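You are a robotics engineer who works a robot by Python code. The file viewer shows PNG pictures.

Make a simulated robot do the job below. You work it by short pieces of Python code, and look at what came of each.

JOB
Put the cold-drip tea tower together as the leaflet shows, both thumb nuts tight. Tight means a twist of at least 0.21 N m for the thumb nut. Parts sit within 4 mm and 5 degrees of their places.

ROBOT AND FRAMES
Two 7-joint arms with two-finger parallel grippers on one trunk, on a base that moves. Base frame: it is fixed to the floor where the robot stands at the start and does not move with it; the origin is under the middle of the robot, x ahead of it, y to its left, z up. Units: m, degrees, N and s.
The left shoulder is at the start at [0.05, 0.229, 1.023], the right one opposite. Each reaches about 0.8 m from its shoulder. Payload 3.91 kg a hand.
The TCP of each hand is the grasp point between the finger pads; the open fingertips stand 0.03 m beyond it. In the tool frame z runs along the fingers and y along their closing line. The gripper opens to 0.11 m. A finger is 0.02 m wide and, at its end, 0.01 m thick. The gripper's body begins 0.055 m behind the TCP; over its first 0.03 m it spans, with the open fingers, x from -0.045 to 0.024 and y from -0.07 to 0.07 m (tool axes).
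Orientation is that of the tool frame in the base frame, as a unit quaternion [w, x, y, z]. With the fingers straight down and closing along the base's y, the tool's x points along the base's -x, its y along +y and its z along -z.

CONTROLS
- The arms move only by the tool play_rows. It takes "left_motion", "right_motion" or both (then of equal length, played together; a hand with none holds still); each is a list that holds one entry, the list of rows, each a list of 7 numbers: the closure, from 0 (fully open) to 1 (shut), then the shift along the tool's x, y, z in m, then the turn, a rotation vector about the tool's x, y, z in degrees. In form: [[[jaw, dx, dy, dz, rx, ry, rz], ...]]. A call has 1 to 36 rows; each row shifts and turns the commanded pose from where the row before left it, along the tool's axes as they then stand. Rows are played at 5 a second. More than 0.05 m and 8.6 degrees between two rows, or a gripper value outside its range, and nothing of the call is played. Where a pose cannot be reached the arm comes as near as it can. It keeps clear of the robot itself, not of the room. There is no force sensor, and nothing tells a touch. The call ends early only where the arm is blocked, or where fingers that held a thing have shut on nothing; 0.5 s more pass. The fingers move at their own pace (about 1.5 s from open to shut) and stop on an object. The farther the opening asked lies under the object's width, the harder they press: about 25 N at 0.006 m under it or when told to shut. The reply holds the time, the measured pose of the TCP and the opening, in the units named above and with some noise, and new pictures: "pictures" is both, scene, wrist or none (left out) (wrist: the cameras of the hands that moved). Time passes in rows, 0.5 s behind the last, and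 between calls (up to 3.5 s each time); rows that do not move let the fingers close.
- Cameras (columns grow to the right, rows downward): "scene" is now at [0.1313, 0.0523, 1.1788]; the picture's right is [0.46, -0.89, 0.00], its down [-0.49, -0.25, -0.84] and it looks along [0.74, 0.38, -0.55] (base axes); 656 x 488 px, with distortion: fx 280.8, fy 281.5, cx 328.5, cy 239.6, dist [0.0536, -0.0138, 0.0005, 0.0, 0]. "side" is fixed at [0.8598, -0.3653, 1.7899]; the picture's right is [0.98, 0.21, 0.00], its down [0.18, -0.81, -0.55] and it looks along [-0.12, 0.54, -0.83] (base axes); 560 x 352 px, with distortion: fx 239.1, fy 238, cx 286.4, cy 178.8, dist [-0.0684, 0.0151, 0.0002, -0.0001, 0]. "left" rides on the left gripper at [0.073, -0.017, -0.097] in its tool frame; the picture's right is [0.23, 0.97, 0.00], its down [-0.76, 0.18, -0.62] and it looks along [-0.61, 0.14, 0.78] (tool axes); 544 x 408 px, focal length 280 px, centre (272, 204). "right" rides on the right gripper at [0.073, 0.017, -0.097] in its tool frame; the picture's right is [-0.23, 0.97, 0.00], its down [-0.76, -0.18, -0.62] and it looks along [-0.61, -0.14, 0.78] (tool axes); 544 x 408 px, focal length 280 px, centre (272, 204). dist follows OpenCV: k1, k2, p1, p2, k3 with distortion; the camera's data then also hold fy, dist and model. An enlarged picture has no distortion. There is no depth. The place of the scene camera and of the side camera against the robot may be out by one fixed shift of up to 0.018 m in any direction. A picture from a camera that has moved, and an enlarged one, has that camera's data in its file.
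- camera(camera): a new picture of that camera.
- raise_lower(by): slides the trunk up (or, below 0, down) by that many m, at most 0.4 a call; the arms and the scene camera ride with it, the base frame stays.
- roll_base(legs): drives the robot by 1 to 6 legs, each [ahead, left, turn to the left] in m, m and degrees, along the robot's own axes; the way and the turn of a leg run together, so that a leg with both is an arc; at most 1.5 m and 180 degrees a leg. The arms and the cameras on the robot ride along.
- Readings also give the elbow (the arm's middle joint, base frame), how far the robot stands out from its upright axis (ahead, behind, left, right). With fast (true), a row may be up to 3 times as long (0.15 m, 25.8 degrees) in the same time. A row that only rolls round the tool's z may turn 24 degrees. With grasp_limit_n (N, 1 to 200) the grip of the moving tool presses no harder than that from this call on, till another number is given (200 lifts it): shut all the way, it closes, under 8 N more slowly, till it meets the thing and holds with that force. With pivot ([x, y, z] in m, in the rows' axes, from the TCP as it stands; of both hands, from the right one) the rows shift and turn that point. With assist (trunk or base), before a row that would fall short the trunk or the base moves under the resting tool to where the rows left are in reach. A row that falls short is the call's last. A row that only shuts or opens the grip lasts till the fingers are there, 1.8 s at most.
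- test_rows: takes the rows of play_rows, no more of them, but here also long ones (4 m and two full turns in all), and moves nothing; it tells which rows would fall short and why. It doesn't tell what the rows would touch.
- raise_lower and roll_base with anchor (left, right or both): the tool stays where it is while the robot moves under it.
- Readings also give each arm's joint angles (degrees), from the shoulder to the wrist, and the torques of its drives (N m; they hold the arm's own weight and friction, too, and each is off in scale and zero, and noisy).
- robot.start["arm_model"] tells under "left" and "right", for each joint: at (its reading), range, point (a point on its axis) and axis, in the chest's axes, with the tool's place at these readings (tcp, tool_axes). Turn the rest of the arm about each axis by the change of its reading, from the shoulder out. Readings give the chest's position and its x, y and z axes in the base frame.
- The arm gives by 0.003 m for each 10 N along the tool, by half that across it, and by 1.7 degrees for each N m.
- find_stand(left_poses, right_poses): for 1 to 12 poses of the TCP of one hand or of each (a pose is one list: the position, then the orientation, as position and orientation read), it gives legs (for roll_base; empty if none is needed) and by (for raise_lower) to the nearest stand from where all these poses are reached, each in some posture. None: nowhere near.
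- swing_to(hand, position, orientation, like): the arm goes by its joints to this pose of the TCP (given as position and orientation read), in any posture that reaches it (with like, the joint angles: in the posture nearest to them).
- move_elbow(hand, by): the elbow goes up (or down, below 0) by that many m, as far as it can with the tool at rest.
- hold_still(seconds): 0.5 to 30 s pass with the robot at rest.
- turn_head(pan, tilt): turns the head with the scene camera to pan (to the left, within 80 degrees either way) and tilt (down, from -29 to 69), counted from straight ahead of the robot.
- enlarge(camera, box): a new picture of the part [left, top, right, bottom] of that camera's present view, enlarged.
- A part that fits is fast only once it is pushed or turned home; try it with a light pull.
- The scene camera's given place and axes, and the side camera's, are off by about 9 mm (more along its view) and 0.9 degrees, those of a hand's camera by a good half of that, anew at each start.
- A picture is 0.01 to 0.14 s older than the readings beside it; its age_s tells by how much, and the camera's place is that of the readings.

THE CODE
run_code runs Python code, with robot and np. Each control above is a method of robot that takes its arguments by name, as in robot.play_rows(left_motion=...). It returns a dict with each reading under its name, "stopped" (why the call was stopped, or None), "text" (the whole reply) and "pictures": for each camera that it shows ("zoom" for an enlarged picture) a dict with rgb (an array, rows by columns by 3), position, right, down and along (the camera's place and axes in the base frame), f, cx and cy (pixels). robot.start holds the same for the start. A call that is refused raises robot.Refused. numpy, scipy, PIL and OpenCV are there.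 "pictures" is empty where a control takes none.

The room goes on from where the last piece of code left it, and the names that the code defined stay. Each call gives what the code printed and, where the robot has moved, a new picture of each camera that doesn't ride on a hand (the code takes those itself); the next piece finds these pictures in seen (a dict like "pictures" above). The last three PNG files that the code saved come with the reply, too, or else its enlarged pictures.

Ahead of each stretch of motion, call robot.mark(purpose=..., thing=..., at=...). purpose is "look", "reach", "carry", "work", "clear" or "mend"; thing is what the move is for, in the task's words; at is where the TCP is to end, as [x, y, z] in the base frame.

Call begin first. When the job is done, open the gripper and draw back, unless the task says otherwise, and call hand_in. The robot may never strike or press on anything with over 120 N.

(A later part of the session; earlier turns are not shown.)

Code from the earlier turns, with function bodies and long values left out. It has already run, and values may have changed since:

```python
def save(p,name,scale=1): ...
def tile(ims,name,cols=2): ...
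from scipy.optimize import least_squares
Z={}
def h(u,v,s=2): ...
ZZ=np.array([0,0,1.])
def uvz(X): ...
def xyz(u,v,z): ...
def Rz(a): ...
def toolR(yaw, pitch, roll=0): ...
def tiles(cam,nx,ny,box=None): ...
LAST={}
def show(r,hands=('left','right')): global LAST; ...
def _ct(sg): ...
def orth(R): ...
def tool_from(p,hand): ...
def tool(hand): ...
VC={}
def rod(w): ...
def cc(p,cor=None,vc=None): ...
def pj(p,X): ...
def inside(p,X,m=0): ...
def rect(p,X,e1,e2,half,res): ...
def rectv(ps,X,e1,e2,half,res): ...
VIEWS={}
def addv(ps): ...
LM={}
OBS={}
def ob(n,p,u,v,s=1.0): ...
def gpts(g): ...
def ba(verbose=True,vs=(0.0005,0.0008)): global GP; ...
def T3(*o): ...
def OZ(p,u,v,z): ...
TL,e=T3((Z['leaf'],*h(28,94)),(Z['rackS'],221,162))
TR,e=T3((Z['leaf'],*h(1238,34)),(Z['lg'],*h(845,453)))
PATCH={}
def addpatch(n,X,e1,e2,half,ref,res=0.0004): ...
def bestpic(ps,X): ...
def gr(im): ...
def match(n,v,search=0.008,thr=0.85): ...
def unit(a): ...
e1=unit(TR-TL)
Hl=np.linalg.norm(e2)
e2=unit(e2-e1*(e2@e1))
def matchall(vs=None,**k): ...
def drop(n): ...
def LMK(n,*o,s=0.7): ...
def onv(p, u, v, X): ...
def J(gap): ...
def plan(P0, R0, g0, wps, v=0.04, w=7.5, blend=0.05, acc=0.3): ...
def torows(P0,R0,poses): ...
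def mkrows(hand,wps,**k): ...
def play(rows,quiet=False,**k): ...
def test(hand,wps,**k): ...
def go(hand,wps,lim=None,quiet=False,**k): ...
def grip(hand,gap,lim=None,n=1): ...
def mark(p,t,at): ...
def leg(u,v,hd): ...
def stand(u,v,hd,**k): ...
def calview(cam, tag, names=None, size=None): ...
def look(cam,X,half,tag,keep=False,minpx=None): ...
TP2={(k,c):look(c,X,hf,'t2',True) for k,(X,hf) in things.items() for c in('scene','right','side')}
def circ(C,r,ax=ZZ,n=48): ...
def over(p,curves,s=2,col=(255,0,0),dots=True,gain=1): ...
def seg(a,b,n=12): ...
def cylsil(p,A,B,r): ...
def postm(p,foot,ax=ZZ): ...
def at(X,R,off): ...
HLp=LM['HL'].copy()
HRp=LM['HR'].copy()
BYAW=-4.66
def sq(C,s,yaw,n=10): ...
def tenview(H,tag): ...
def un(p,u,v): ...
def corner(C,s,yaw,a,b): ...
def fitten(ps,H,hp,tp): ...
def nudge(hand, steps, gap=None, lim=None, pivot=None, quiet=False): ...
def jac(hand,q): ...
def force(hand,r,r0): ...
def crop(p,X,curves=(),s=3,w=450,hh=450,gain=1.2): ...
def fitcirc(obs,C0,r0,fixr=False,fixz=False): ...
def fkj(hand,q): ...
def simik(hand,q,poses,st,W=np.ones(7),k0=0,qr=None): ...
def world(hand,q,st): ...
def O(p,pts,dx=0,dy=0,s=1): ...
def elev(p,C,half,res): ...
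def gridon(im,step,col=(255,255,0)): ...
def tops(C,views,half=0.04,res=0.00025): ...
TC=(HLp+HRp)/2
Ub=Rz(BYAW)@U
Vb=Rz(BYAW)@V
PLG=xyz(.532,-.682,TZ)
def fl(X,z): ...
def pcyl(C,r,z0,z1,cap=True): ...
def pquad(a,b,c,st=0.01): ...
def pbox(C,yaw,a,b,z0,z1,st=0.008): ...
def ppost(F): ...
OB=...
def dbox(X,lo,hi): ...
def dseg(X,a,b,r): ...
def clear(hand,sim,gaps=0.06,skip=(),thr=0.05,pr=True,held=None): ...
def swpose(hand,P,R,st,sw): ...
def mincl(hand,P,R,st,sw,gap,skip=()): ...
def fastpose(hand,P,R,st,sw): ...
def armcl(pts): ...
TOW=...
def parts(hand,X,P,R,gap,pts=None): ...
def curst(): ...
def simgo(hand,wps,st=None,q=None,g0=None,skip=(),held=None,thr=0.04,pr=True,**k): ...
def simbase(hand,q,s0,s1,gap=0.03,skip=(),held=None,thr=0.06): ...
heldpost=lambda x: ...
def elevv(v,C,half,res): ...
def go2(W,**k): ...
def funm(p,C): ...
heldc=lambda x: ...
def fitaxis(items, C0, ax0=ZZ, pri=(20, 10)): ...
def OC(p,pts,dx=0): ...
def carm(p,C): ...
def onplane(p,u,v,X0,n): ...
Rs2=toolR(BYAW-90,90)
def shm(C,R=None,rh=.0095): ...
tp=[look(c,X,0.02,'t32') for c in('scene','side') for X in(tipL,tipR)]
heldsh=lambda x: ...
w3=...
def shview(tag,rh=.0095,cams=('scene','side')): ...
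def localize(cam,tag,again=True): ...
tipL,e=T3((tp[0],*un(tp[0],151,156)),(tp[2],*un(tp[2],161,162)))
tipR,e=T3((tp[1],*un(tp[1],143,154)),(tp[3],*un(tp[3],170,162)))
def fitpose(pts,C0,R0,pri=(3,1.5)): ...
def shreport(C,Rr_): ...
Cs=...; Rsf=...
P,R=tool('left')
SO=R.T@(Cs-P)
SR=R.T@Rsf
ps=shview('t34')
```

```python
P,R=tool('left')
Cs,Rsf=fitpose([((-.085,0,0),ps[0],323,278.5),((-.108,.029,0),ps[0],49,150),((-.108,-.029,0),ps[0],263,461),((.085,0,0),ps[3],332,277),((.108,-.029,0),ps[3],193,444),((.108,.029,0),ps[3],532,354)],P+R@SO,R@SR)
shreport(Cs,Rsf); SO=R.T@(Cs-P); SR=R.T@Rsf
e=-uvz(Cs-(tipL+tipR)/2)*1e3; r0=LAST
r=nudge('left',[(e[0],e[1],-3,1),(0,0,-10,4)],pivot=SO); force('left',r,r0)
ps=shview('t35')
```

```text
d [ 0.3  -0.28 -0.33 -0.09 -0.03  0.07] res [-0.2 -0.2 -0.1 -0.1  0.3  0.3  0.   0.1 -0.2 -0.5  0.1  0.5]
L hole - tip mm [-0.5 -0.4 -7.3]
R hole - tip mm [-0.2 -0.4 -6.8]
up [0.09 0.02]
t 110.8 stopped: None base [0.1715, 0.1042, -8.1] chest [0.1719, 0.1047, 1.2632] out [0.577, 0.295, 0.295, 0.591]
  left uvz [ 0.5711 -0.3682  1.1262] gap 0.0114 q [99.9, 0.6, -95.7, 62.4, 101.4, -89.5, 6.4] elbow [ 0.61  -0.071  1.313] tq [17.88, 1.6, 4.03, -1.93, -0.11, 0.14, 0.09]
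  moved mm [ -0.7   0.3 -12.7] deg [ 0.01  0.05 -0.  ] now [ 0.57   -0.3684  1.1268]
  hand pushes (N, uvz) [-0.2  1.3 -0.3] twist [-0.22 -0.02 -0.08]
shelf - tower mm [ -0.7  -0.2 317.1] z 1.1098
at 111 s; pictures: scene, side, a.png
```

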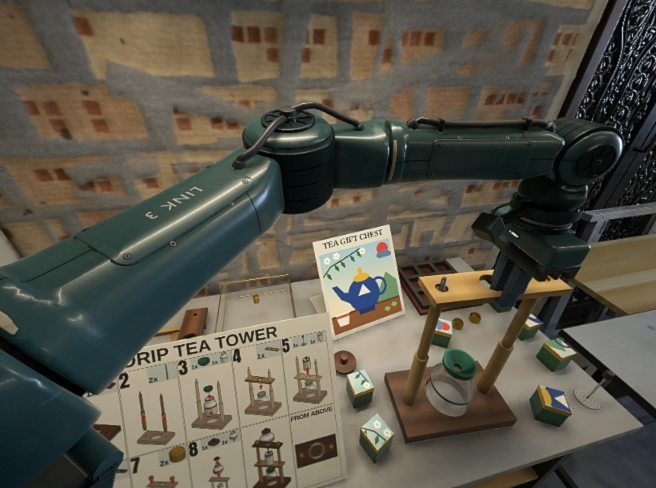

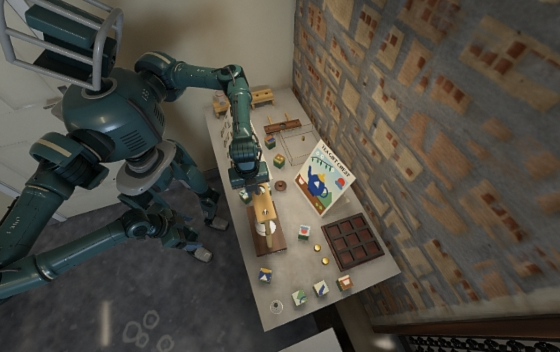

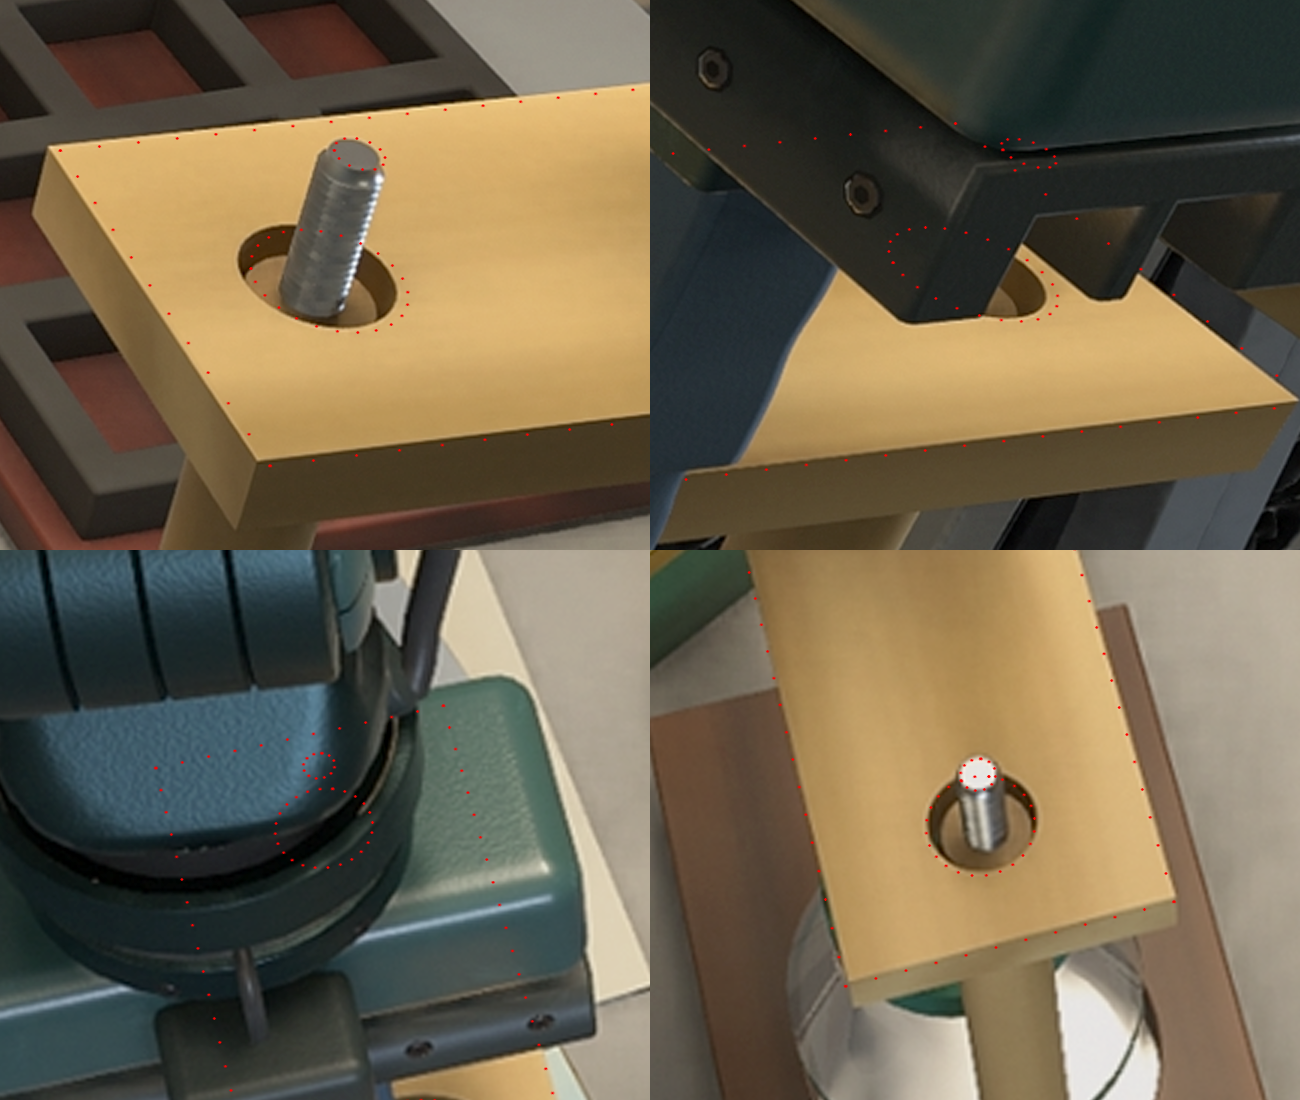

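```python
P,R=tool('left')
simgo('left',[(P-0.156*ZZ,R,0.012)],g0=0.012)
go('left',[(P-0.135*ZZ,R,0)],v=0.016); force('left',LAST,r0)
ps=shview('t36')
a=look('scene',tipL-0.03*ZZ,0.1,'t36'); b=look('side',tipL-0.03*ZZ,0.09,'t36'); c=look('right',fl(TC,.96),0.1,'t36')
tile([over(p,[circ(tipL,.003,n=12),circ(tipR,.003,n=12)],s=1) for p in(a,b,c)],'b.png')
```

```text
q end [  85.   -1. -104.   59.   93.  -76.    6.] elbow [ 0.606 -0.078  1.233] margins [ 70.  22.  43.  57.  63.  26. 165.] min|q6| 76.0 err 0.0
  clearance mm [(15, 'fore', 'postL', 16), (19, 'cam', 'postL', 16), (31, 'body', 'postR', 9), (33, 'finger', 'funnel', 16)]
12 rows: every row is in reach
t 113.6 stopped: None base [0.1715, 0.1042, -8.1] chest [0.1719, 0.1047, 1.2625] out [0.578, 0.295, 0.295, 0.591]
  left uvz [ 0.5694 -0.369   0.9919] gap 0.0114 q [87.4, -0.7, -102.6, 60.6, 94.0, -77.6, 6.4] elbow [ 0.607 -0.075  1.246] tq [17.81, 0.2, 3.72, -1.86, -0.08, 0.11, 0.1]
  at [ 0.5697 -0.3683  0.9922] err mm [-0.3  0.1  0.4] deg [ 0.03 -0.08 -0.07]
  hand pushes (N, uvz) [-1.4 -1.2 -0.8] twist [ 0.29 -0.23 -0.07]
shelf - tower mm [ -0.9  -0.1 182.5] z 0.9752
at 114 s; pictures: scene, side, a.png, b.png
```

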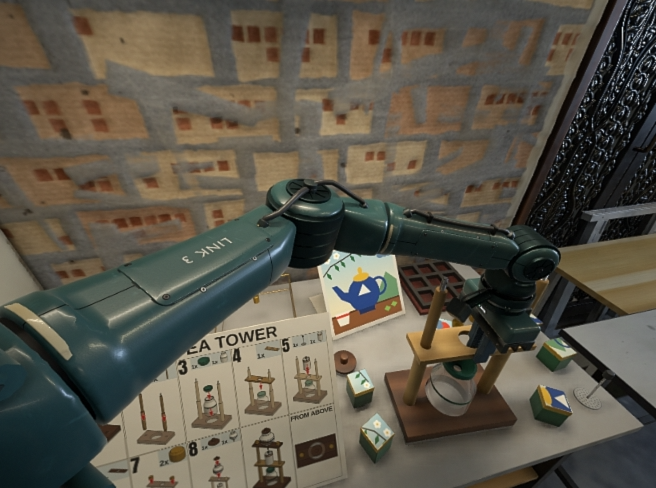

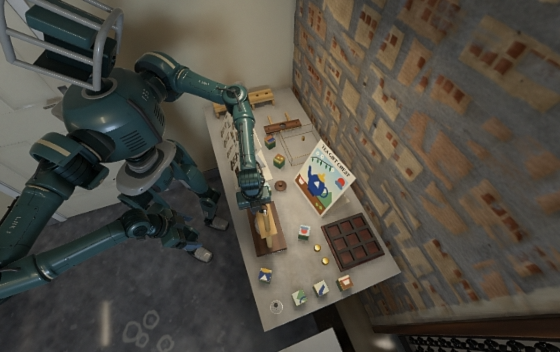

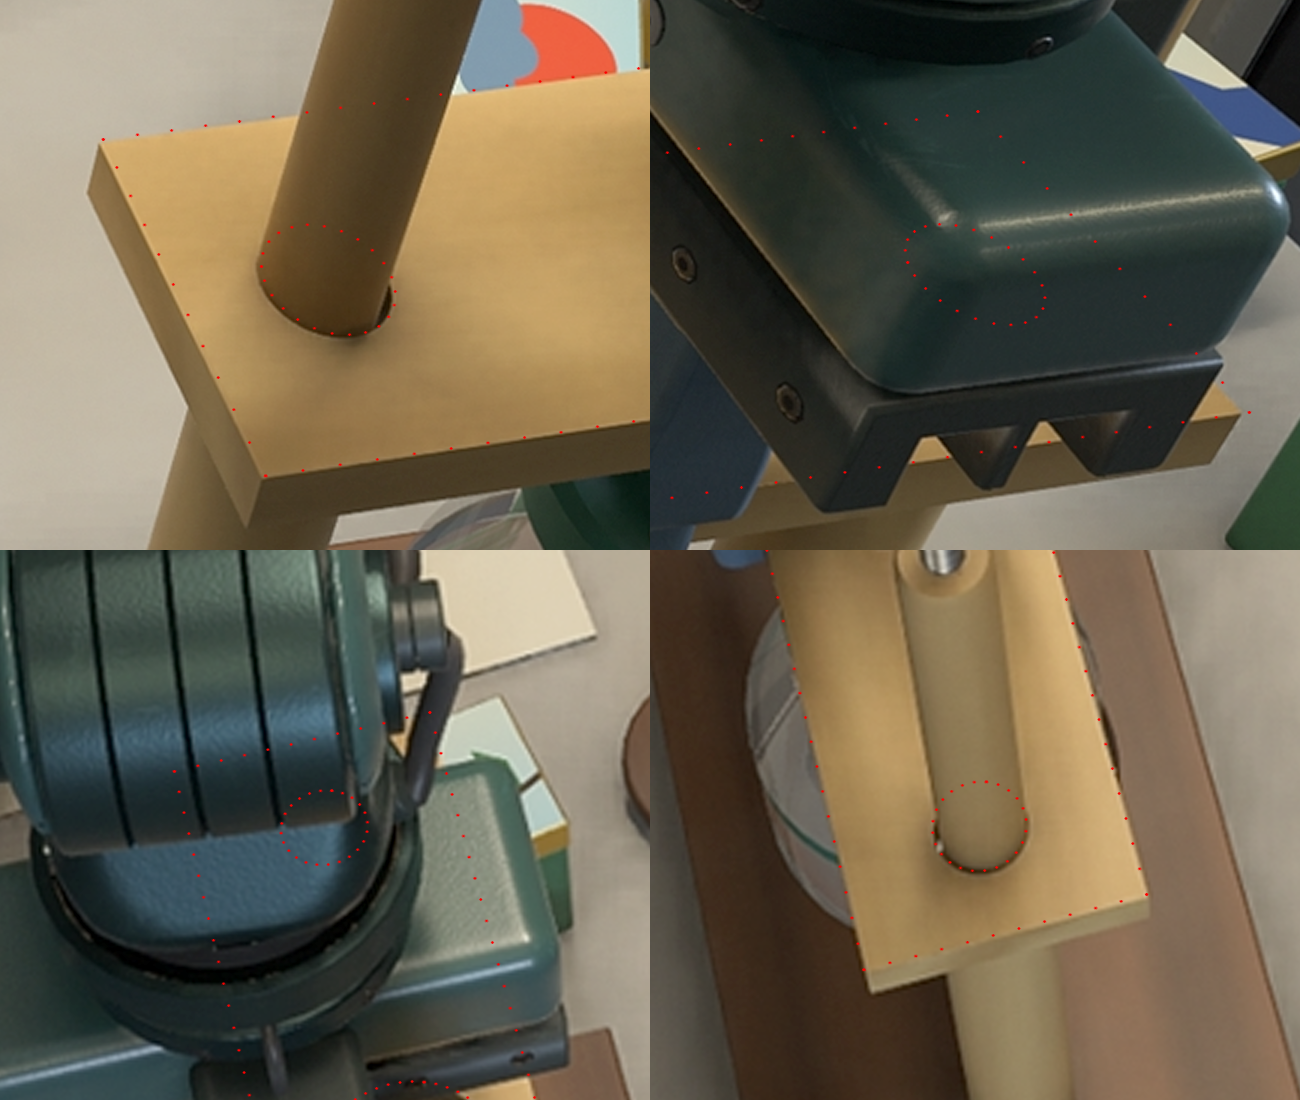

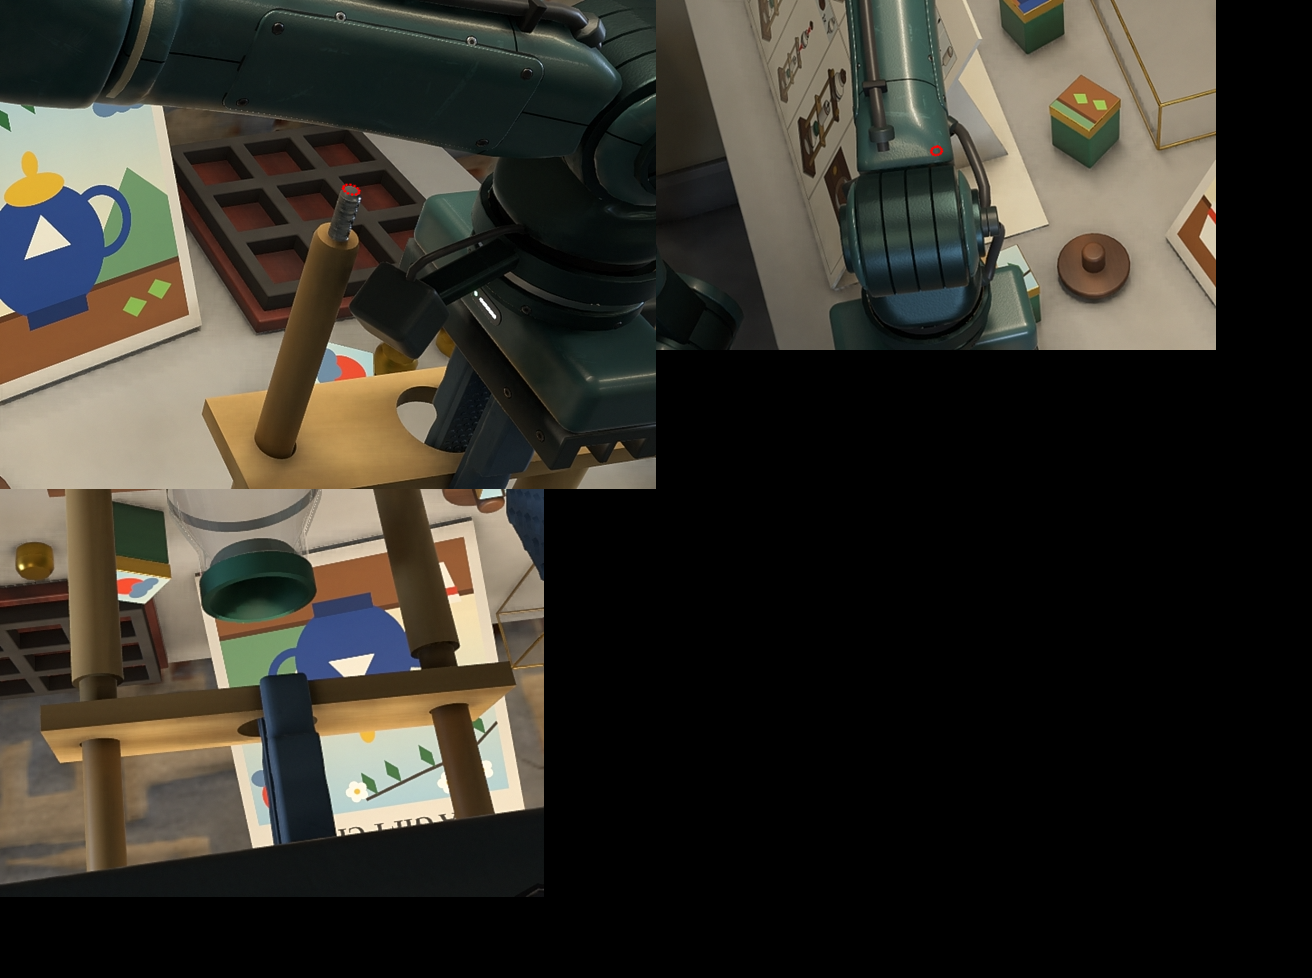

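```python
r=nudge('left',[(0.5,0,-17,3),(0,0,-5,2)],pivot=SO); force('left',r,r0)
P,R=tool('left'); mark('clear','lower shelf',fl(P,1.2))
grip('left',0.026)
c=look('right',fl(TC,.96),0.1,'t37'); SHIN=fl(TC,.9547); RB=Rz(32+BYAW-90)
save(over(c,shm(SHIN,RB))[::-1,::-1],'a.png')
cy1=Z['rack1']; cy2=TP2['cyl','side']
tile([crop(cy1,xyz(.578,.461,.87),s=3,w=650,hh=650),crop(cy2,xyz(.578,.461,.87),s=5,w=650,hh=650)],'b.png')
g1=TP2['globe','scene']; g2=TP2['globe','side']
tile([crop(g1,xyz(.695,.462,.89),s=1.6,w=650,hh=650),crop(g2,xyz(.695,.462,.89),s=5,w=650,hh=650)],'c.png')
```

```text
t 114.9 stopped: None base [0.1714, 0.1042, -8.1] chest [0.1714, 0.1048, 1.2627] out [0.579, 0.295, 0.295, 0.591]
  left uvz [ 0.5708 -0.3688  0.9728] gap 0.0114 q [85.3, -1.2, -103.2, 59.1, 92.6, -76.2, 5.8] elbow [ 0.608 -0.078  1.234] tq [14.15, 0.5, 2.41, -1.9, -0.2, 0.2, 0.13]
  moved mm [  2.1  -1.7 -20.7] deg [-0.11 -0.11  0.09] now [ 0.5718 -0.37    0.9715]
  hand pushes (N, uvz) [-1.2 -1.9 -7.8] twist [ 0.3  -0.26 -0.04]
t 115.6 stopped: None base [0.1715, 0.1042, -8.1] chest [0.1717, 0.1047, 1.2625] out [0.578, 0.295, 0.295, 0.591]
  left uvz [ 0.5703 -0.3702  0.9694] gap 0.0265 q [85.1, -1.3, -103.4, 59.1, 92.4, -75.9, 5.9] elbow [ 0.606 -0.079  1.231] tq [17.38, 0.69, 3.5, -1.14, 0.0, 0.15, 0.14]
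at 116 s; pictures: scene, side, a.png, b.png, c.png
```

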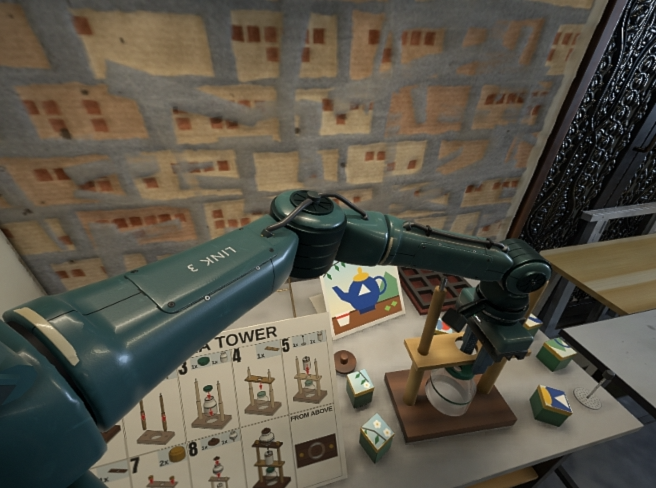

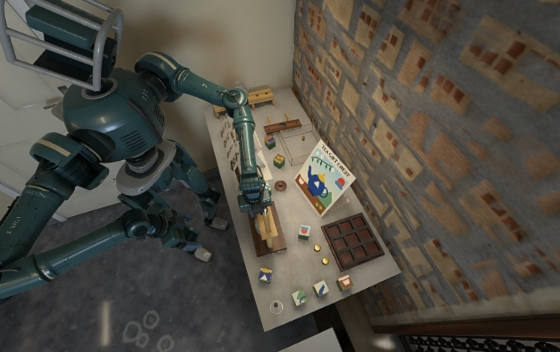

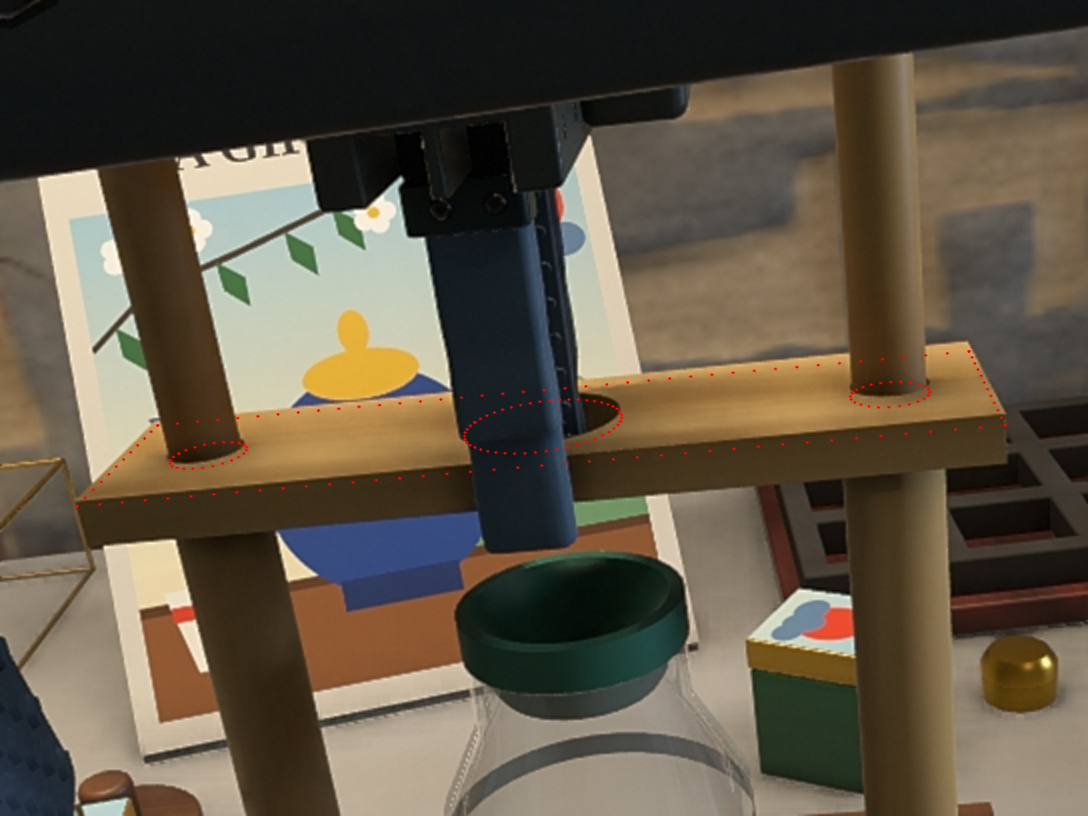

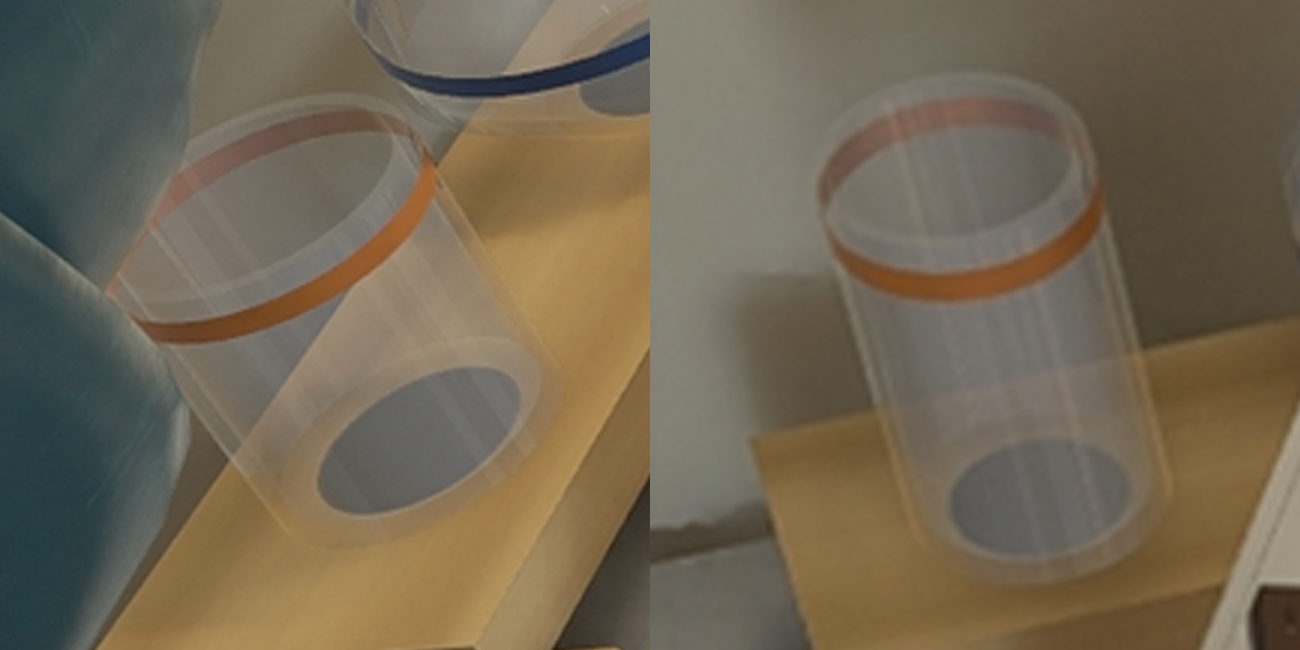

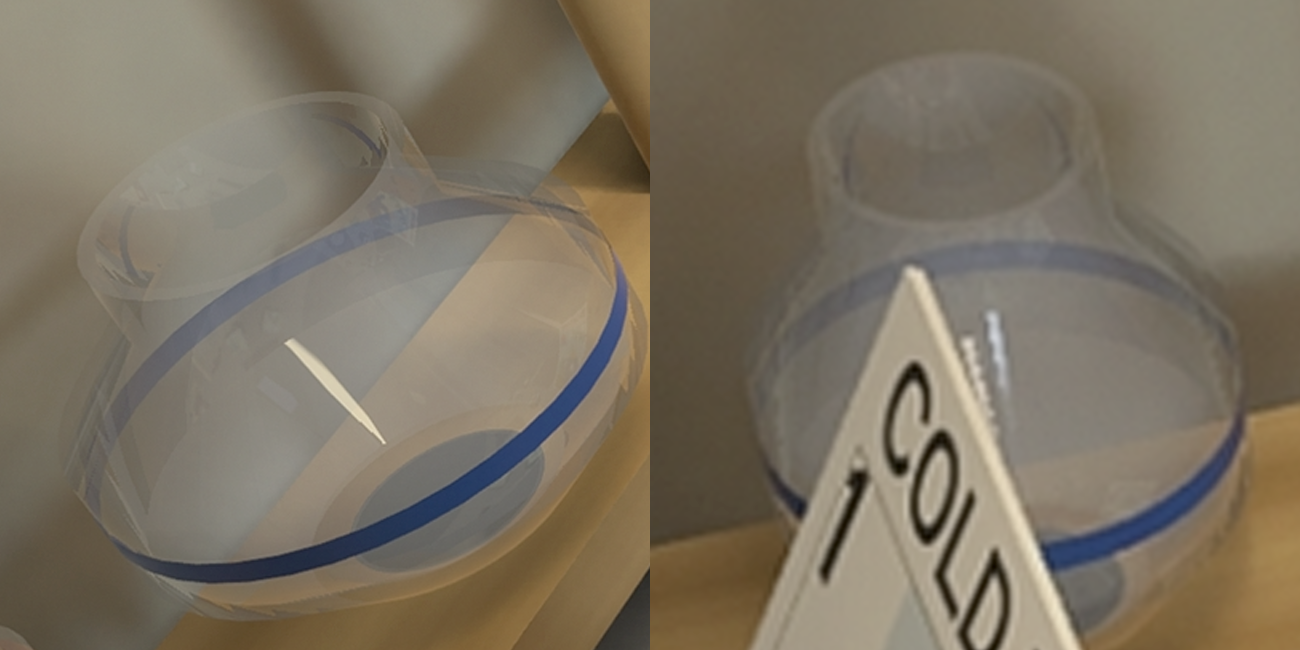

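```python
CYb,r1=fitcirc(OC(cy1,[(200,333),(310,297),(400,235),(430,175),(360,119),(260,143),(170,202),(150,329)])+OC(cy2,[(950,286),(870,274),(1050,260),(1097,205),(970,110),(870,135),(828,185),(1050,123)],650),xyz(.578,.461,.89),.028)
CYr,r2=fitcirc(OC(cy1,[(340,93),(240,115),(410,130)])+OC(cy2,[(965,72),(870,95),(1050,88),(945,252),(1060,220)],650),xyz(.578,.461,.905),.028)
CYh,r3=fitcirc(OC(cy1,[(318,478),(365,517),(460,487),(521,402),(478,367),(385,392)])+OC(cy2,[(949,505),(1030,555),(1131,485),(1050,436)],650),xyz(.578,.461,.8234),.019)
GLb,r4=fitcirc(OC(g1,[(215,573),(380,533),(530,438),(620,300),(490,207),(330,250),(180,345),(135,557)])+OC(g2,[(1060,553),(1170,510),(1237,425),(785,492),(1020,256),(860,287),(1160,281)],650),xyz(.695,.462,.86),.05)
GLr,r5=fitcirc(OC(g1,[(78,258),(140,300),(290,255),(400,130),(345,92),(200,130)])+OC(g2,[(965,52),(808,150),(1102,135),(950,232),(860,78)],650),xyz(.695,.462,.93),.029)
tile([gridon(elev(cy2,fl(CYb,.87),0.075,0.00025),20),gridon(elev(g2,fl(GLb,.88),0.075,0.00025),20)],'a.png')
tile([rectv(VIEWS[('scene','t2')],TL+(TR-TL)*a_+e2*Hl*b_,e1,e2,0.016,0.00007)[0] for a_,b_ in((.955,.145),(.582,.565),(.512,.565))],'b.png',3)
```

```text
circle [0.5811 0.46   0.9014] d mm [ 3.06 -0.95 11.44] r 28.4 rms 0.47
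circle [0.5825 0.4637 0.9074] d mm [4.46 2.74 2.44] r 29.34 rms 0.35
circle [0.5812 0.4615 0.8251] d mm [3.23 0.54 1.66] r 19.76 rms 0.63
circle [0.6964 0.4625 0.8702] d mm [ 1.42  0.48 10.19] r 50.05 rms 0.46
circle [0.6973 0.4635 0.9319] d mm [2.35 1.46 1.94] r 28.79 rms 0.38
at 116 s; pictures: a.png, b.png
```

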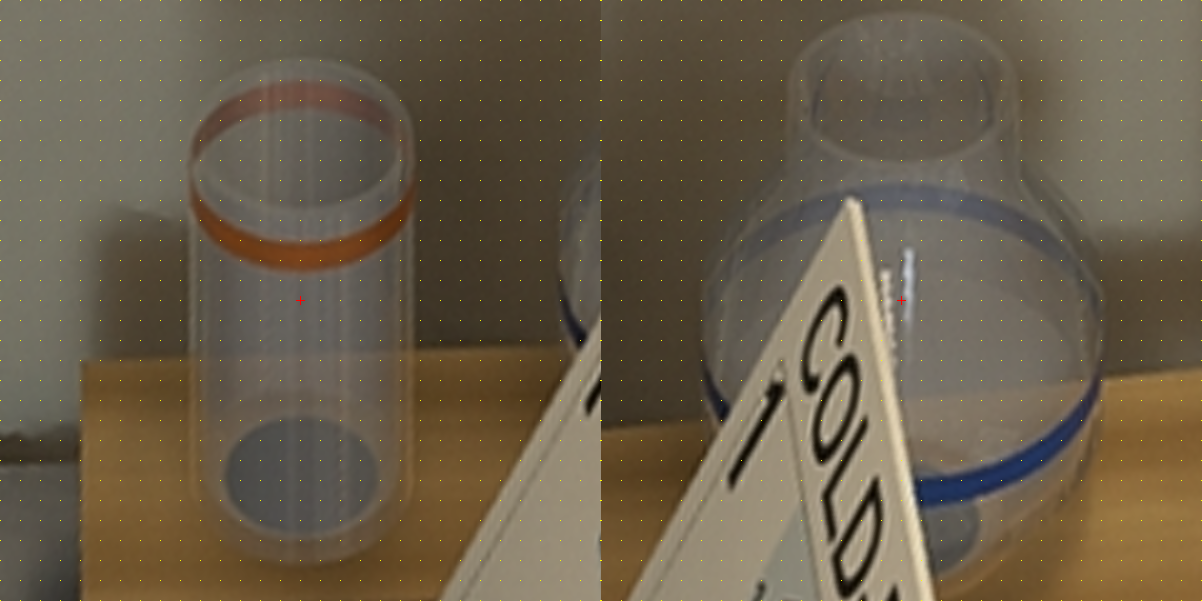

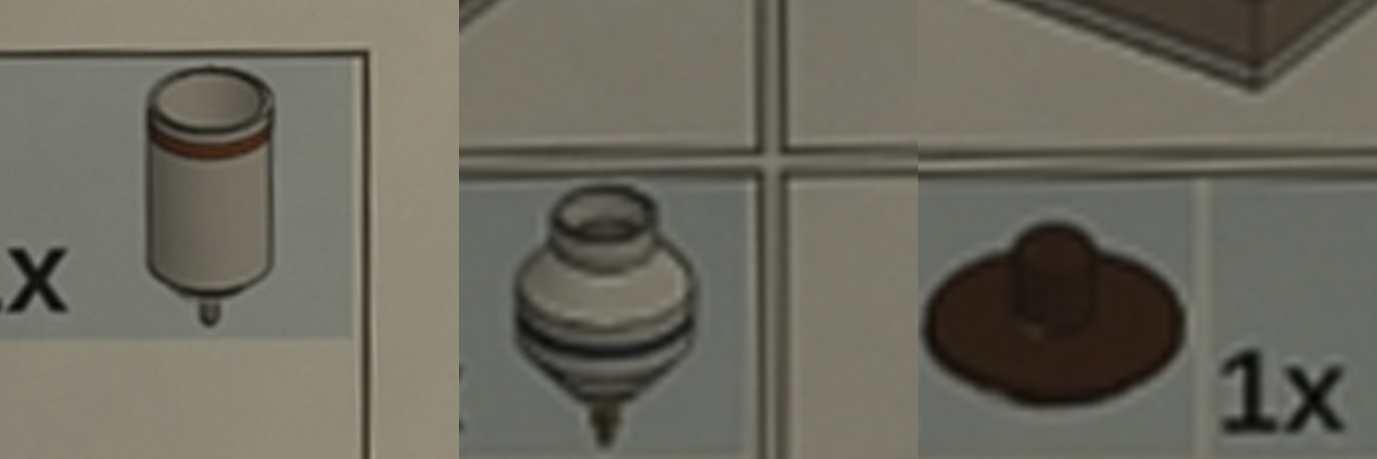

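```python
OB.pop('shelf'); OB['shelfIn']=TOW['shelfIn']
CYL=xyz(.5812,.4612,.8234); GLB=xyz(.6967,.463,.8234)
OB['cyl']=pcyl(CYL,.028,.8234,.911); OB['globe']=np.r_[pcyl(GLB,.05,.86,.89,False),pcyl(GLB,.04,.9,.902,False),pcyl(GLB,.029,.914,.932)]
P,R=tool('left')
stA4=(0.17,-0.06,-10,1.264); stB3=(0.13,-0.33,-22,1.264)
w1=[(fl(P,1.20),R,0.026,0.03),(xyz(.60,-0.22,1.21),toolR(-65,80),0.05),(xyz(.67,0.12,1.17),toolR(-15,62),0.08)]
o=simgo('left',w1,blend=0.03)
simbase('left',o[-1][0],curst(),stA4); simbase('right',LAST['right_joint angles'],curst(),stA4,0.098)
Ry=toolR(25,55); Gy=fl(CYL,.882)-0.019*Ry[:,2]; YO=Ry.T@(CYL-Gy); Ry2=toolR(-12,55); upY=Ry.T@ZZ
w2=[(Gy-0.05*Ry[:,2]+0.16*ZZ,Ry,0.085),(Gy-0.06*Ry[:,2],Ry,0.085),(Gy,Ry,0.08,0.015)]
o2=simgo('left',w2,stA4,o[-1][0],0.08)
heldy=lambda x:np.minimum(dseg(x,YO+0.02*upY,YO+0.07*upY,0.034),dseg(x,YO-0.03*upY,YO,0.005))
w3=[(Gy+0.17*ZZ,Ry,0.056),(xyz(.60,.22,1.17),toolR(10,55),0.056),(xyz(.585,.06,1.16),toolR(0,55),0.056)]
o3=simgo('left',w3,stA4,o2[-1][0],0.056,skip=('cyl','rack'),held=heldy)
simbase('left',o3[-1][0],stA4,stB3,0.056,held=heldy); simbase('right',LAST['right_joint angles'],stA4,stB3,0.098)
w4=[(at(fl(TC-0.06*Ub,1.04),Ry2,YO),Ry2,.056),(at(fl(TC,1.02),Ry2,YO),Ry2,.056),(at(fl(TC,.955),Ry2,YO),Ry2,.056)]
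o4=simgo('left',w4,stB3,o3[-1][0],0.056,skip=('cyl','rack'),held=heldy)
```

```text
q end [120. 109. -92. 144.  81. -99.  60.] elbow [0.527 0.415 1.221] margins [ 50.  22.  44.   0.  60.  16. 104.] min|q6| 76.0 err 0.0156
  clearance mm [(-3, 'finger', 'shelfIn', 0), (16, 'fore', 'postL', 0), (19, 'cam', 'postL', 4), (31, 'body', 'postR', 1), (34, 'finger', 'funnel', 0)]
  base move: left ends [0.5222 0.2943 1.1744]
  clearance mm [(32, 'fore', 'wall', 20), (40, 'upper', 'wall', 20)]
  base move: right ends [ 0.4822 -0.3326  1.0314]
  clearance mm []
  q end [ 127.  122. -147.  108.   35.  -45.   49.] elbow [0.191 0.44  1.156] margins [ 43.  18.   0.   0.  83.  16. 112.] min|q6| 45.0 err 0.0185
  clearance mm [(9, 'finger', 'cyl', 34), (29, 'finger', 'globe', 34), (33, 'fore', 'wall', 0), (39, 'body', 'cyl', 34), (40, 'finger', 'wall', 34)]
  q end [ 120.   53. -108.  141.   71.  -84.   98.] elbow [0.476 0.358 1.359] margins [43. 24.  0.  1. 93. 28. 74.] min|q6| 45.0 err 0.0
  clearance mm [(22, 'held', 'globe', 0), (31, 'finger', 'globe', 0), (32, 'fore', 'wall', 28), (40, 'upper', 'wall', 28)]
  base move: left ends [ 0.5609 -0.2989  1.16  ]
  clearance mm [(-14, 'held', 'postL', 23), (15, 'finger', 'postL', 24)]
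  base move: right ends [ 0.3787 -0.6615  1.0314]
  clearance mm []
  q end [ 101.   35. -119.  127.   49.  -77.  112.] elbow [ 0.566 -0.085  1.305] margins [50. 58. 28.  3. 93. 29. 58.] min|q6| 77.0 err 0.0
  clearance mm [(-14, 'held', 'shelfIn', 19), (-9, 'held', 'postL', 0), (11, 'finger', 'postL', 2), (12, 'held', 'funnel', 19), (20, 'body', 'postL', 19), (27, 'held', 'carafe', 19), (34, 'finger', 'postR', 15), (35, 'body', 'postR', 19)]
at 116 s; pictures: none, as the robot has not moved
```

```python
stA4=(0.09,-0.09,-5,1.264); stB3=(0.11,-0.30,-24,1.264)
w1=[(fl(P,1.20),R,0.026,0.03),(xyz(.63,-0.27,1.22),toolR(-70,78),0.05)]
o=simgo('left',w1,blend=0.03)
simbase('left',o[-1][0],curst(),stA4); simbase('right',LAST['right_joint angles'],curst(),stA4,0.098)
Ry=toolR(30,55); Gy=fl(CYL,.882)-0.019*Ry[:,2]; YO=Ry.T@(CYL-Gy); Ry2=toolR(-6,55); upY=Ry.T@ZZ
w2=[(xyz(.585,.15,1.17),toolR(-5,62),0.07),(xyz(.535,.41,1.06),Ry,0.08),(Gy-0.06*Ry[:,2],Ry,0.08),(Gy,Ry,0.078,0.015)]
o2=simgo('left',w2,stA4,o[-1][0],0.05)
w3=[(Gy+0.17*ZZ,Ry,0.04),(xyz(.60,.28,1.22),toolR(20,55),0.04),(xyz(.58,.07,1.275),toolR(13,55),0.04)]
o3=simgo('left',w3,stA4,o2[-1][0],0.056,skip=('cyl','rack'),held=heldy)
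simbase('left',o3[-1][0],stA4,stB3,0.056,held=heldy); simbase('right',LAST['right_joint angles'],stA4,stB3,0.098)
w4=[(at(fl(TC,1.17),Ry2,YO),Ry2,.056),(at(fl(TC,1.02),Ry2,YO),Ry2,.056),(at(fl(TC,.955),Ry2,YO),Ry2,.056)]
o4=simgo('left',w4,stB3,o3[-1][0],0.056,skip=('cyl','rack','shelfIn'),held=heldy)
Rg=toolR(-10,60); Gg=fl(PLG,.852)-0.02*Rg[:,2]; PO=Rg.T@(PLG-Gg); Rg2=toolR(BYAW,60)
w5=[(Gg-0.06*Rg[:,2],Rg,0.04),(Gg,Rg,0.035,0.015)]
o5=simgo('right',w5,stB3)
w6=[(at(fl(PLG,1.0),Rg,PO),Rg,0),(at(xyz(.51,-.45,1.08),Rg2,PO),Rg2,0),(at(fl(TC-0.06*Ub,1.075),Rg2,PO),Rg2,0),(at(fl(TC,1.07),Rg2,PO),Rg2,0),(at(fl(TC,.96),Rg2,PO),Rg2,0)]
o6=simgo('right',w6,stB3,o5[-1][0],0,skip=('plunger',))
```

```text
q end [110.  27. -91.  90. 101. -88.  34.] elbow [0.671 0.059 1.359] margins [ 60.  22.  44.  54.  60.  19. 138.] min|q6| 76.0 err 0.0
  clearance mm [(-3, 'finger', 'shelfIn', 0), (16, 'fore', 'postL', 0), (19, 'cam', 'postL', 4), (31, 'body', 'postR', 1), (34, 'finger', 'funnel', 0)]
  base move: left ends [ 0.5949 -0.0617  1.2215]
  clearance mm [(59, 'finger', 'postL', 0)]
  base move: right ends [ 0.4248 -0.3343  1.0314]
  clearance mm []
  q end [  85.   81. -126.   88.   43.  -31.   80.] elbow [0.249 0.431 1.247] margins [60. 49. 21. 21. 63. 27. 92.] min|q6| 31.0 err 0.0
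  clearance mm [(11, 'finger', 'cyl', 59), (34, 'body', 'cyl', 59), (37, 'finger', 'globe', 59)]
  q end [120.  46. -93. 114.  81. -95.  83.] elbow [0.377 0.325 1.377] margins [50. 53. 21. 27. 83. 20. 89.] min|q6| 32.0 err 0.0
  clearance mm [(32, 'held', 'globe', 3), (32, 'held', 'table', 0), (39, 'finger', 'globe', 1)]
  base move: left ends [ 0.6254 -0.3082  1.275 ]
  clearance mm [(47, 'held', 'postL', 22)]
  base move: right ends [ 0.347  -0.64    1.0314]
  clearance mm []
  q end [  95.   32. -112.  119.   51.  -83.  113.] elbow [ 0.558 -0.086  1.282] margins [50. 55. 35. 23. 83. 19. 59.] min|q6| 83.0 err 0.0
  clearance mm [(12, 'held', 'funnel', 27), (26, 'body', 'postL', 27), (27, 'held', 'carafe', 27), (28, 'body', 'postR', 27), (34, 'finger', 'postL', 24), (34, 'finger', 'postR', 23)]
  q end [  75.   39. -112.   92. -137.   42. -114.] elbow [ 0.209 -0.794  1.192] margins [69. 62. 29.  7. 27. 66.  8.] min|q6| 42.0 err 0.0
  clearance mm [(11, 'finger', 'plunger', 23)]
  q end [  99.   -3. -105.   90. -111.   68.  -99.] elbow [ 0.356 -0.621  1.309] margins [58. 20. 35. 28. 27. 37. 46.] min|q6| 42.0 err 0.0
  clearance mm [(28, 'body', 'postL', 62), (28, 'body', 'postR', 62)]
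at 116 s; pictures: none, as the robot has not moved
```

```python
go('left',w1,blend=0.03)
c=look('scene',SHIN,0.12,'t38'); save(over(c,shm(SHIN,RB)+[circ(tipL,.003,n=12),circ(tipR,.003,n=12)]),'a.png')
mark('reach','glass cylinder',Gy)
stand(*stA4[:3])
simgo('left',w2)
go('left',w2)
def cylm(C,ax=ZZ): return [circ(C,.028,ax),circ(C+.0745*ax,.0283,ax),circ(C+.0815*ax,.0283,ax),circ(C+.088*ax,.028,ax)]
d=look('left',CYL+.045*ZZ,0.08,'t39'); save(over(d,cylm(CYL),gain=1.2),'b.png')
```

```text
15 rows: every row is in reach
t 118.9 stopped: None base [0.1715, 0.1042, -8.1] chest [0.1716, 0.1047, 1.263] out [0.54, 0.295, 0.413, 0.591]
  left uvz [ 0.6329 -0.2685  1.2194] gap 0.05 q [110.2, 27.0, -91.8, 89.6, 101.7, -87.1, 33.4] elbow [0.673 0.059 1.362] tq [15.8, 0.95, 4.33, -3.0, -0.1, 0.18, 0.11]
  at [ 0.6325 -0.2689  1.2194] err mm [ 2.5  1.1 -0.6] deg [-0.13  0.33 -0.15]
t 121.1 stopped: None base [0.1206, -0.0251, 26.8] chest [0.1239, -0.0251, 1.2622] out [0.54, 0.295, 0.412, 0.591]
  left uvz [ 0.5964 -0.0593  1.2186] gap 0.05 q [110.1, 26.9, -91.9, 89.4, 101.8, -87.2, 33.2] elbow [0.441 0.234 1.362] tq [16.2, 0.45, 3.81, -3.26, -0.15, 0.15, 0.09]
  right uvz [ 0.4252 -0.3329  1.0292] gap 0.0977 q [101.0, 76.7, -117.9, 137.1, -108.5, 49.3, -164.6] elbow [ 0.179 -0.625  1.269] tq [5.3, -0.74, 4.4, 1.97, -0.16, -0.43, 0.01]
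stand [ 0.089  -0.0852] -5.199999999999999
  q end [  87.   82. -127.   89.   42.  -32.   81.] elbow [0.25  0.434 1.247] margins [59. 48. 20. 20. 62. 28. 91.] min|q6| 32.0 err 0.0
  clearance mm [(11, 'finger', 'cyl', 59), (34, 'body', 'cyl', 59), (37, 'finger', 'globe', 59)]
23 rows: every row is in reach
t 125.9 stopped: None base [0.1206, -0.0254, 26.8] chest [0.1238, -0.0255, 1.2625] out [0.477, 0.295, 0.637, 0.591]
  left uvz [0.5702 0.4545 0.8969] gap 0.0776 q [82.4, 82.0, -122.0, 89.7, 41.9, -32.7, 80.2] elbow [0.243 0.437 1.246] tq [9.1, 1.91, 3.65, -1.56, -0.43, 0.16, 0.1]
  at [0.5723 0.4543 0.8979] err mm [ 0.6 -1.5  0.3] deg [-0.11  0.12  0.12]
at 126 s; pictures: scene, side, a.png, b.png
```

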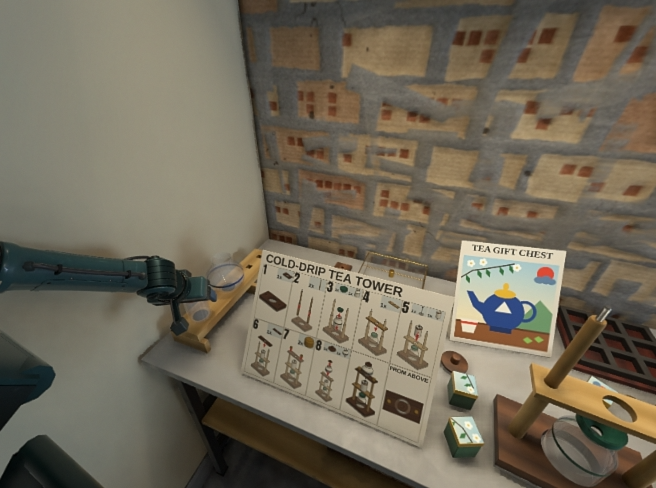

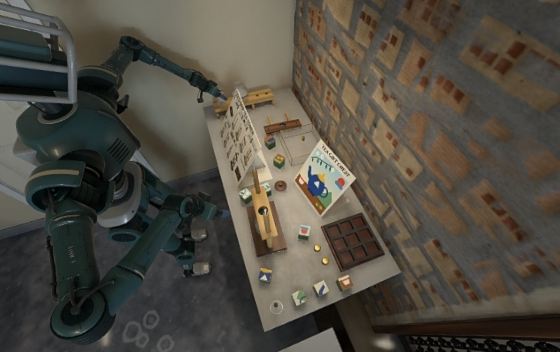

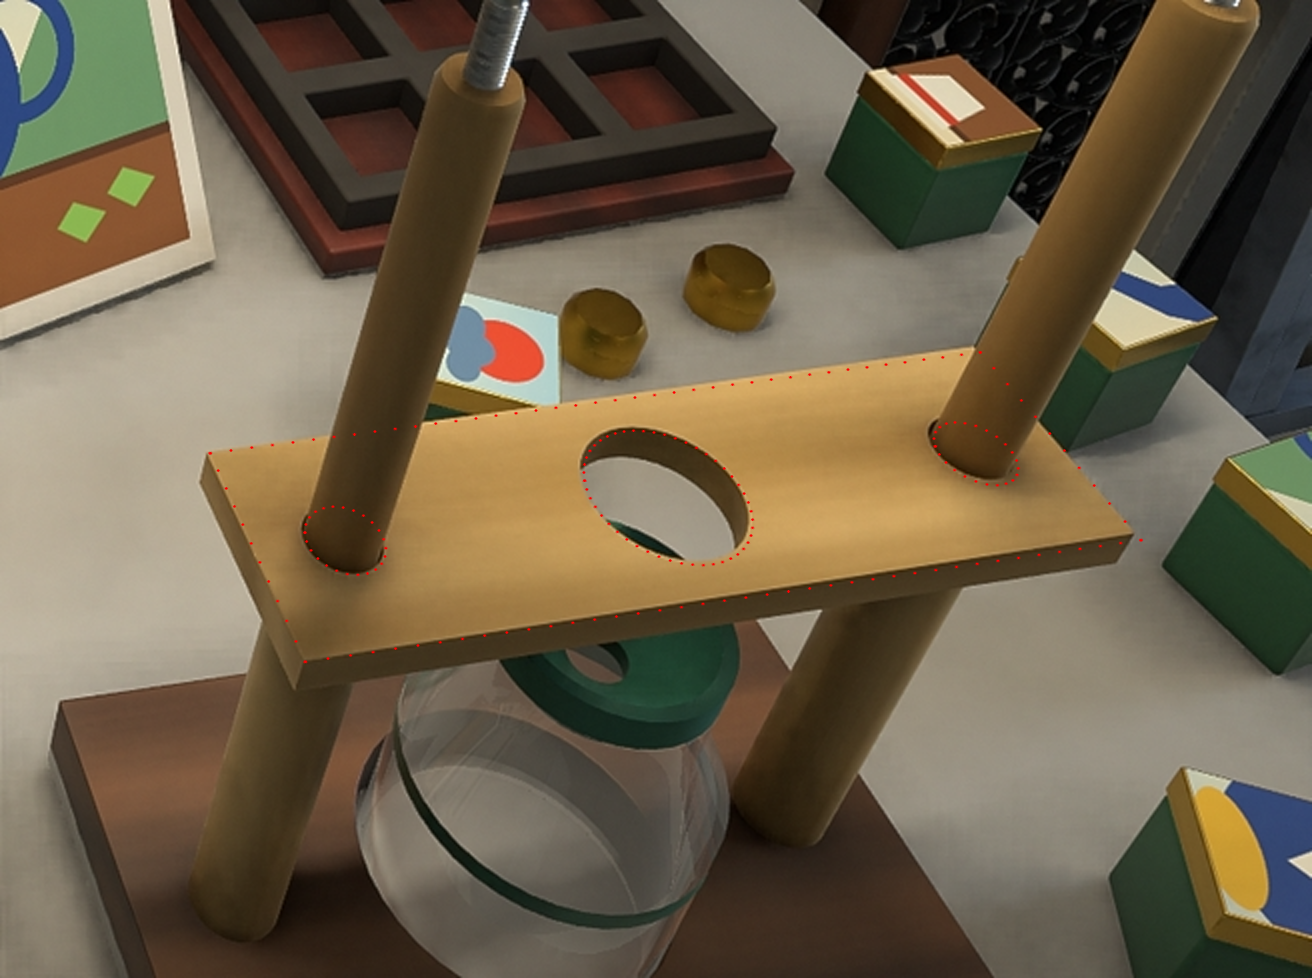

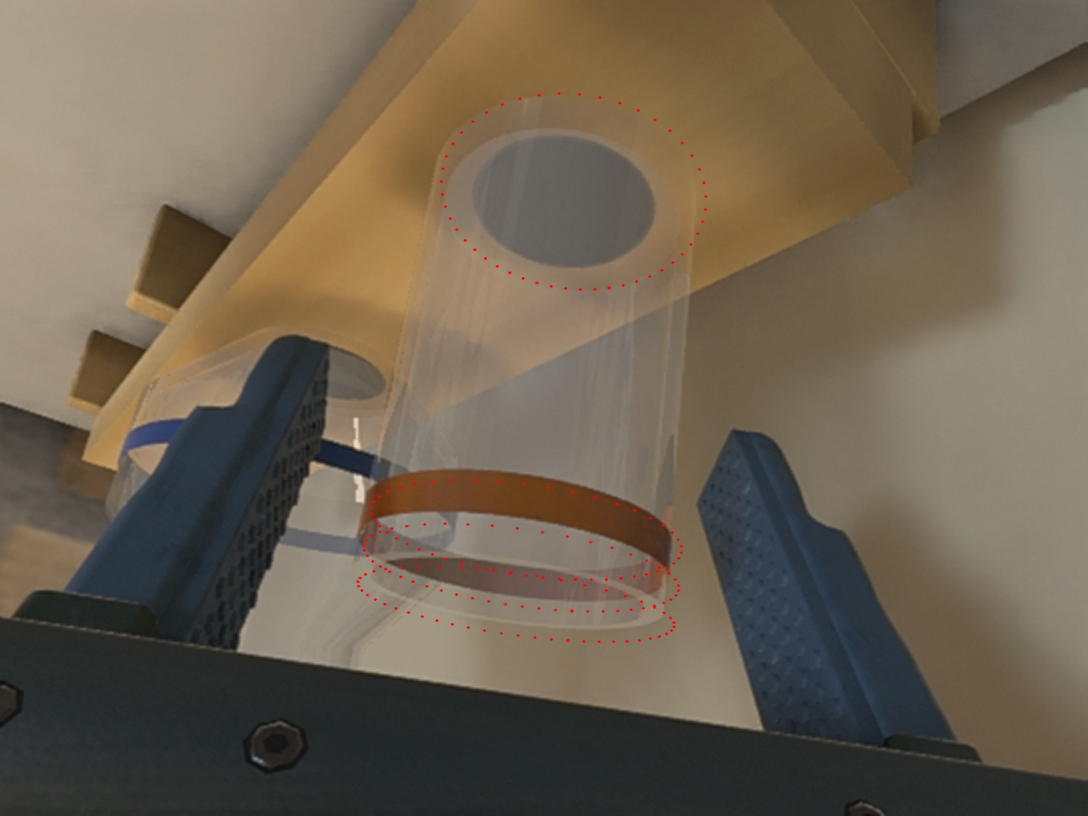

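```python
def cylm(C,ax=ZZ): return [circ(C,.0275,ax),circ(C+.0725*ax,.0278,ax),circ(C+.0795*ax,.0278,ax),circ(C+.086*ax,.0275,ax)]
grip('left',0.04,n=2)
P,R=tool('left'); YO=R.T@(CYL-P); print(YO); YO[1]=0; upY=R.T@ZZ
mark('carry','glass cylinder',at(SHIN,Ry2,YO))
w3=[(P+0.05*ZZ,R,0.04,0.012),(P+0.17*ZZ,Ry,0.04),(xyz(.60,.28,1.22),toolR(20,55),0.04),(xyz(.58,.07,1.275),toolR(13,55),0.04)]
go('left',w3)
P,R=tool('left'); C=P+R@YO
d=look('left',C+.035*ZZ,0.08,'t40'); c=look('scene',C+.03*ZZ,0.07,'t40'); save(over(d,cylm(C),gain=1.2),'b.png'); save(gridon(elev(c,C+.03*ZZ,0.075,0.0002),25),'a.png')
```

```text
t 126.9 stopped: None base [0.1206, -0.0254, 26.8] chest [0.1238, -0.0255, 1.2625] out [0.471, 0.295, 0.628, 0.591]
  left uvz [0.5706 0.4548 0.897 ] gap 0.0555 q [82.4, 82.0, -122.0, 89.6, 42.0, -32.6, 80.0] elbow [0.243 0.437 1.246] tq [8.78, 1.79, 3.68, -1.63, -0.29, 0.19, 0.09]
[0.0339 0.0016 0.0673]
22 rows: every row is in reach
t 131.7 stopped: None base [0.1206, -0.0254, 26.8] chest [0.1239, -0.0255, 1.2619] out [0.505, 0.295, 0.496, 0.591]
  left uvz [0.5765 0.068  1.2736] gap 0.0555 q [117.3, 45.7, -89.4, 114.8, 80.4, -98.0, 83.9] elbow [0.386 0.325 1.367] tq [13.34, -0.4, 4.58, -3.25, -0.79, 0.19, 0.12]
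  at [0.5765 0.0684 1.2728] err mm [-3.5 -1.6 -2.2] deg [ 0.15 -0.2   0.06]
at 132 s; pictures: scene, side, b.png, a.png
```

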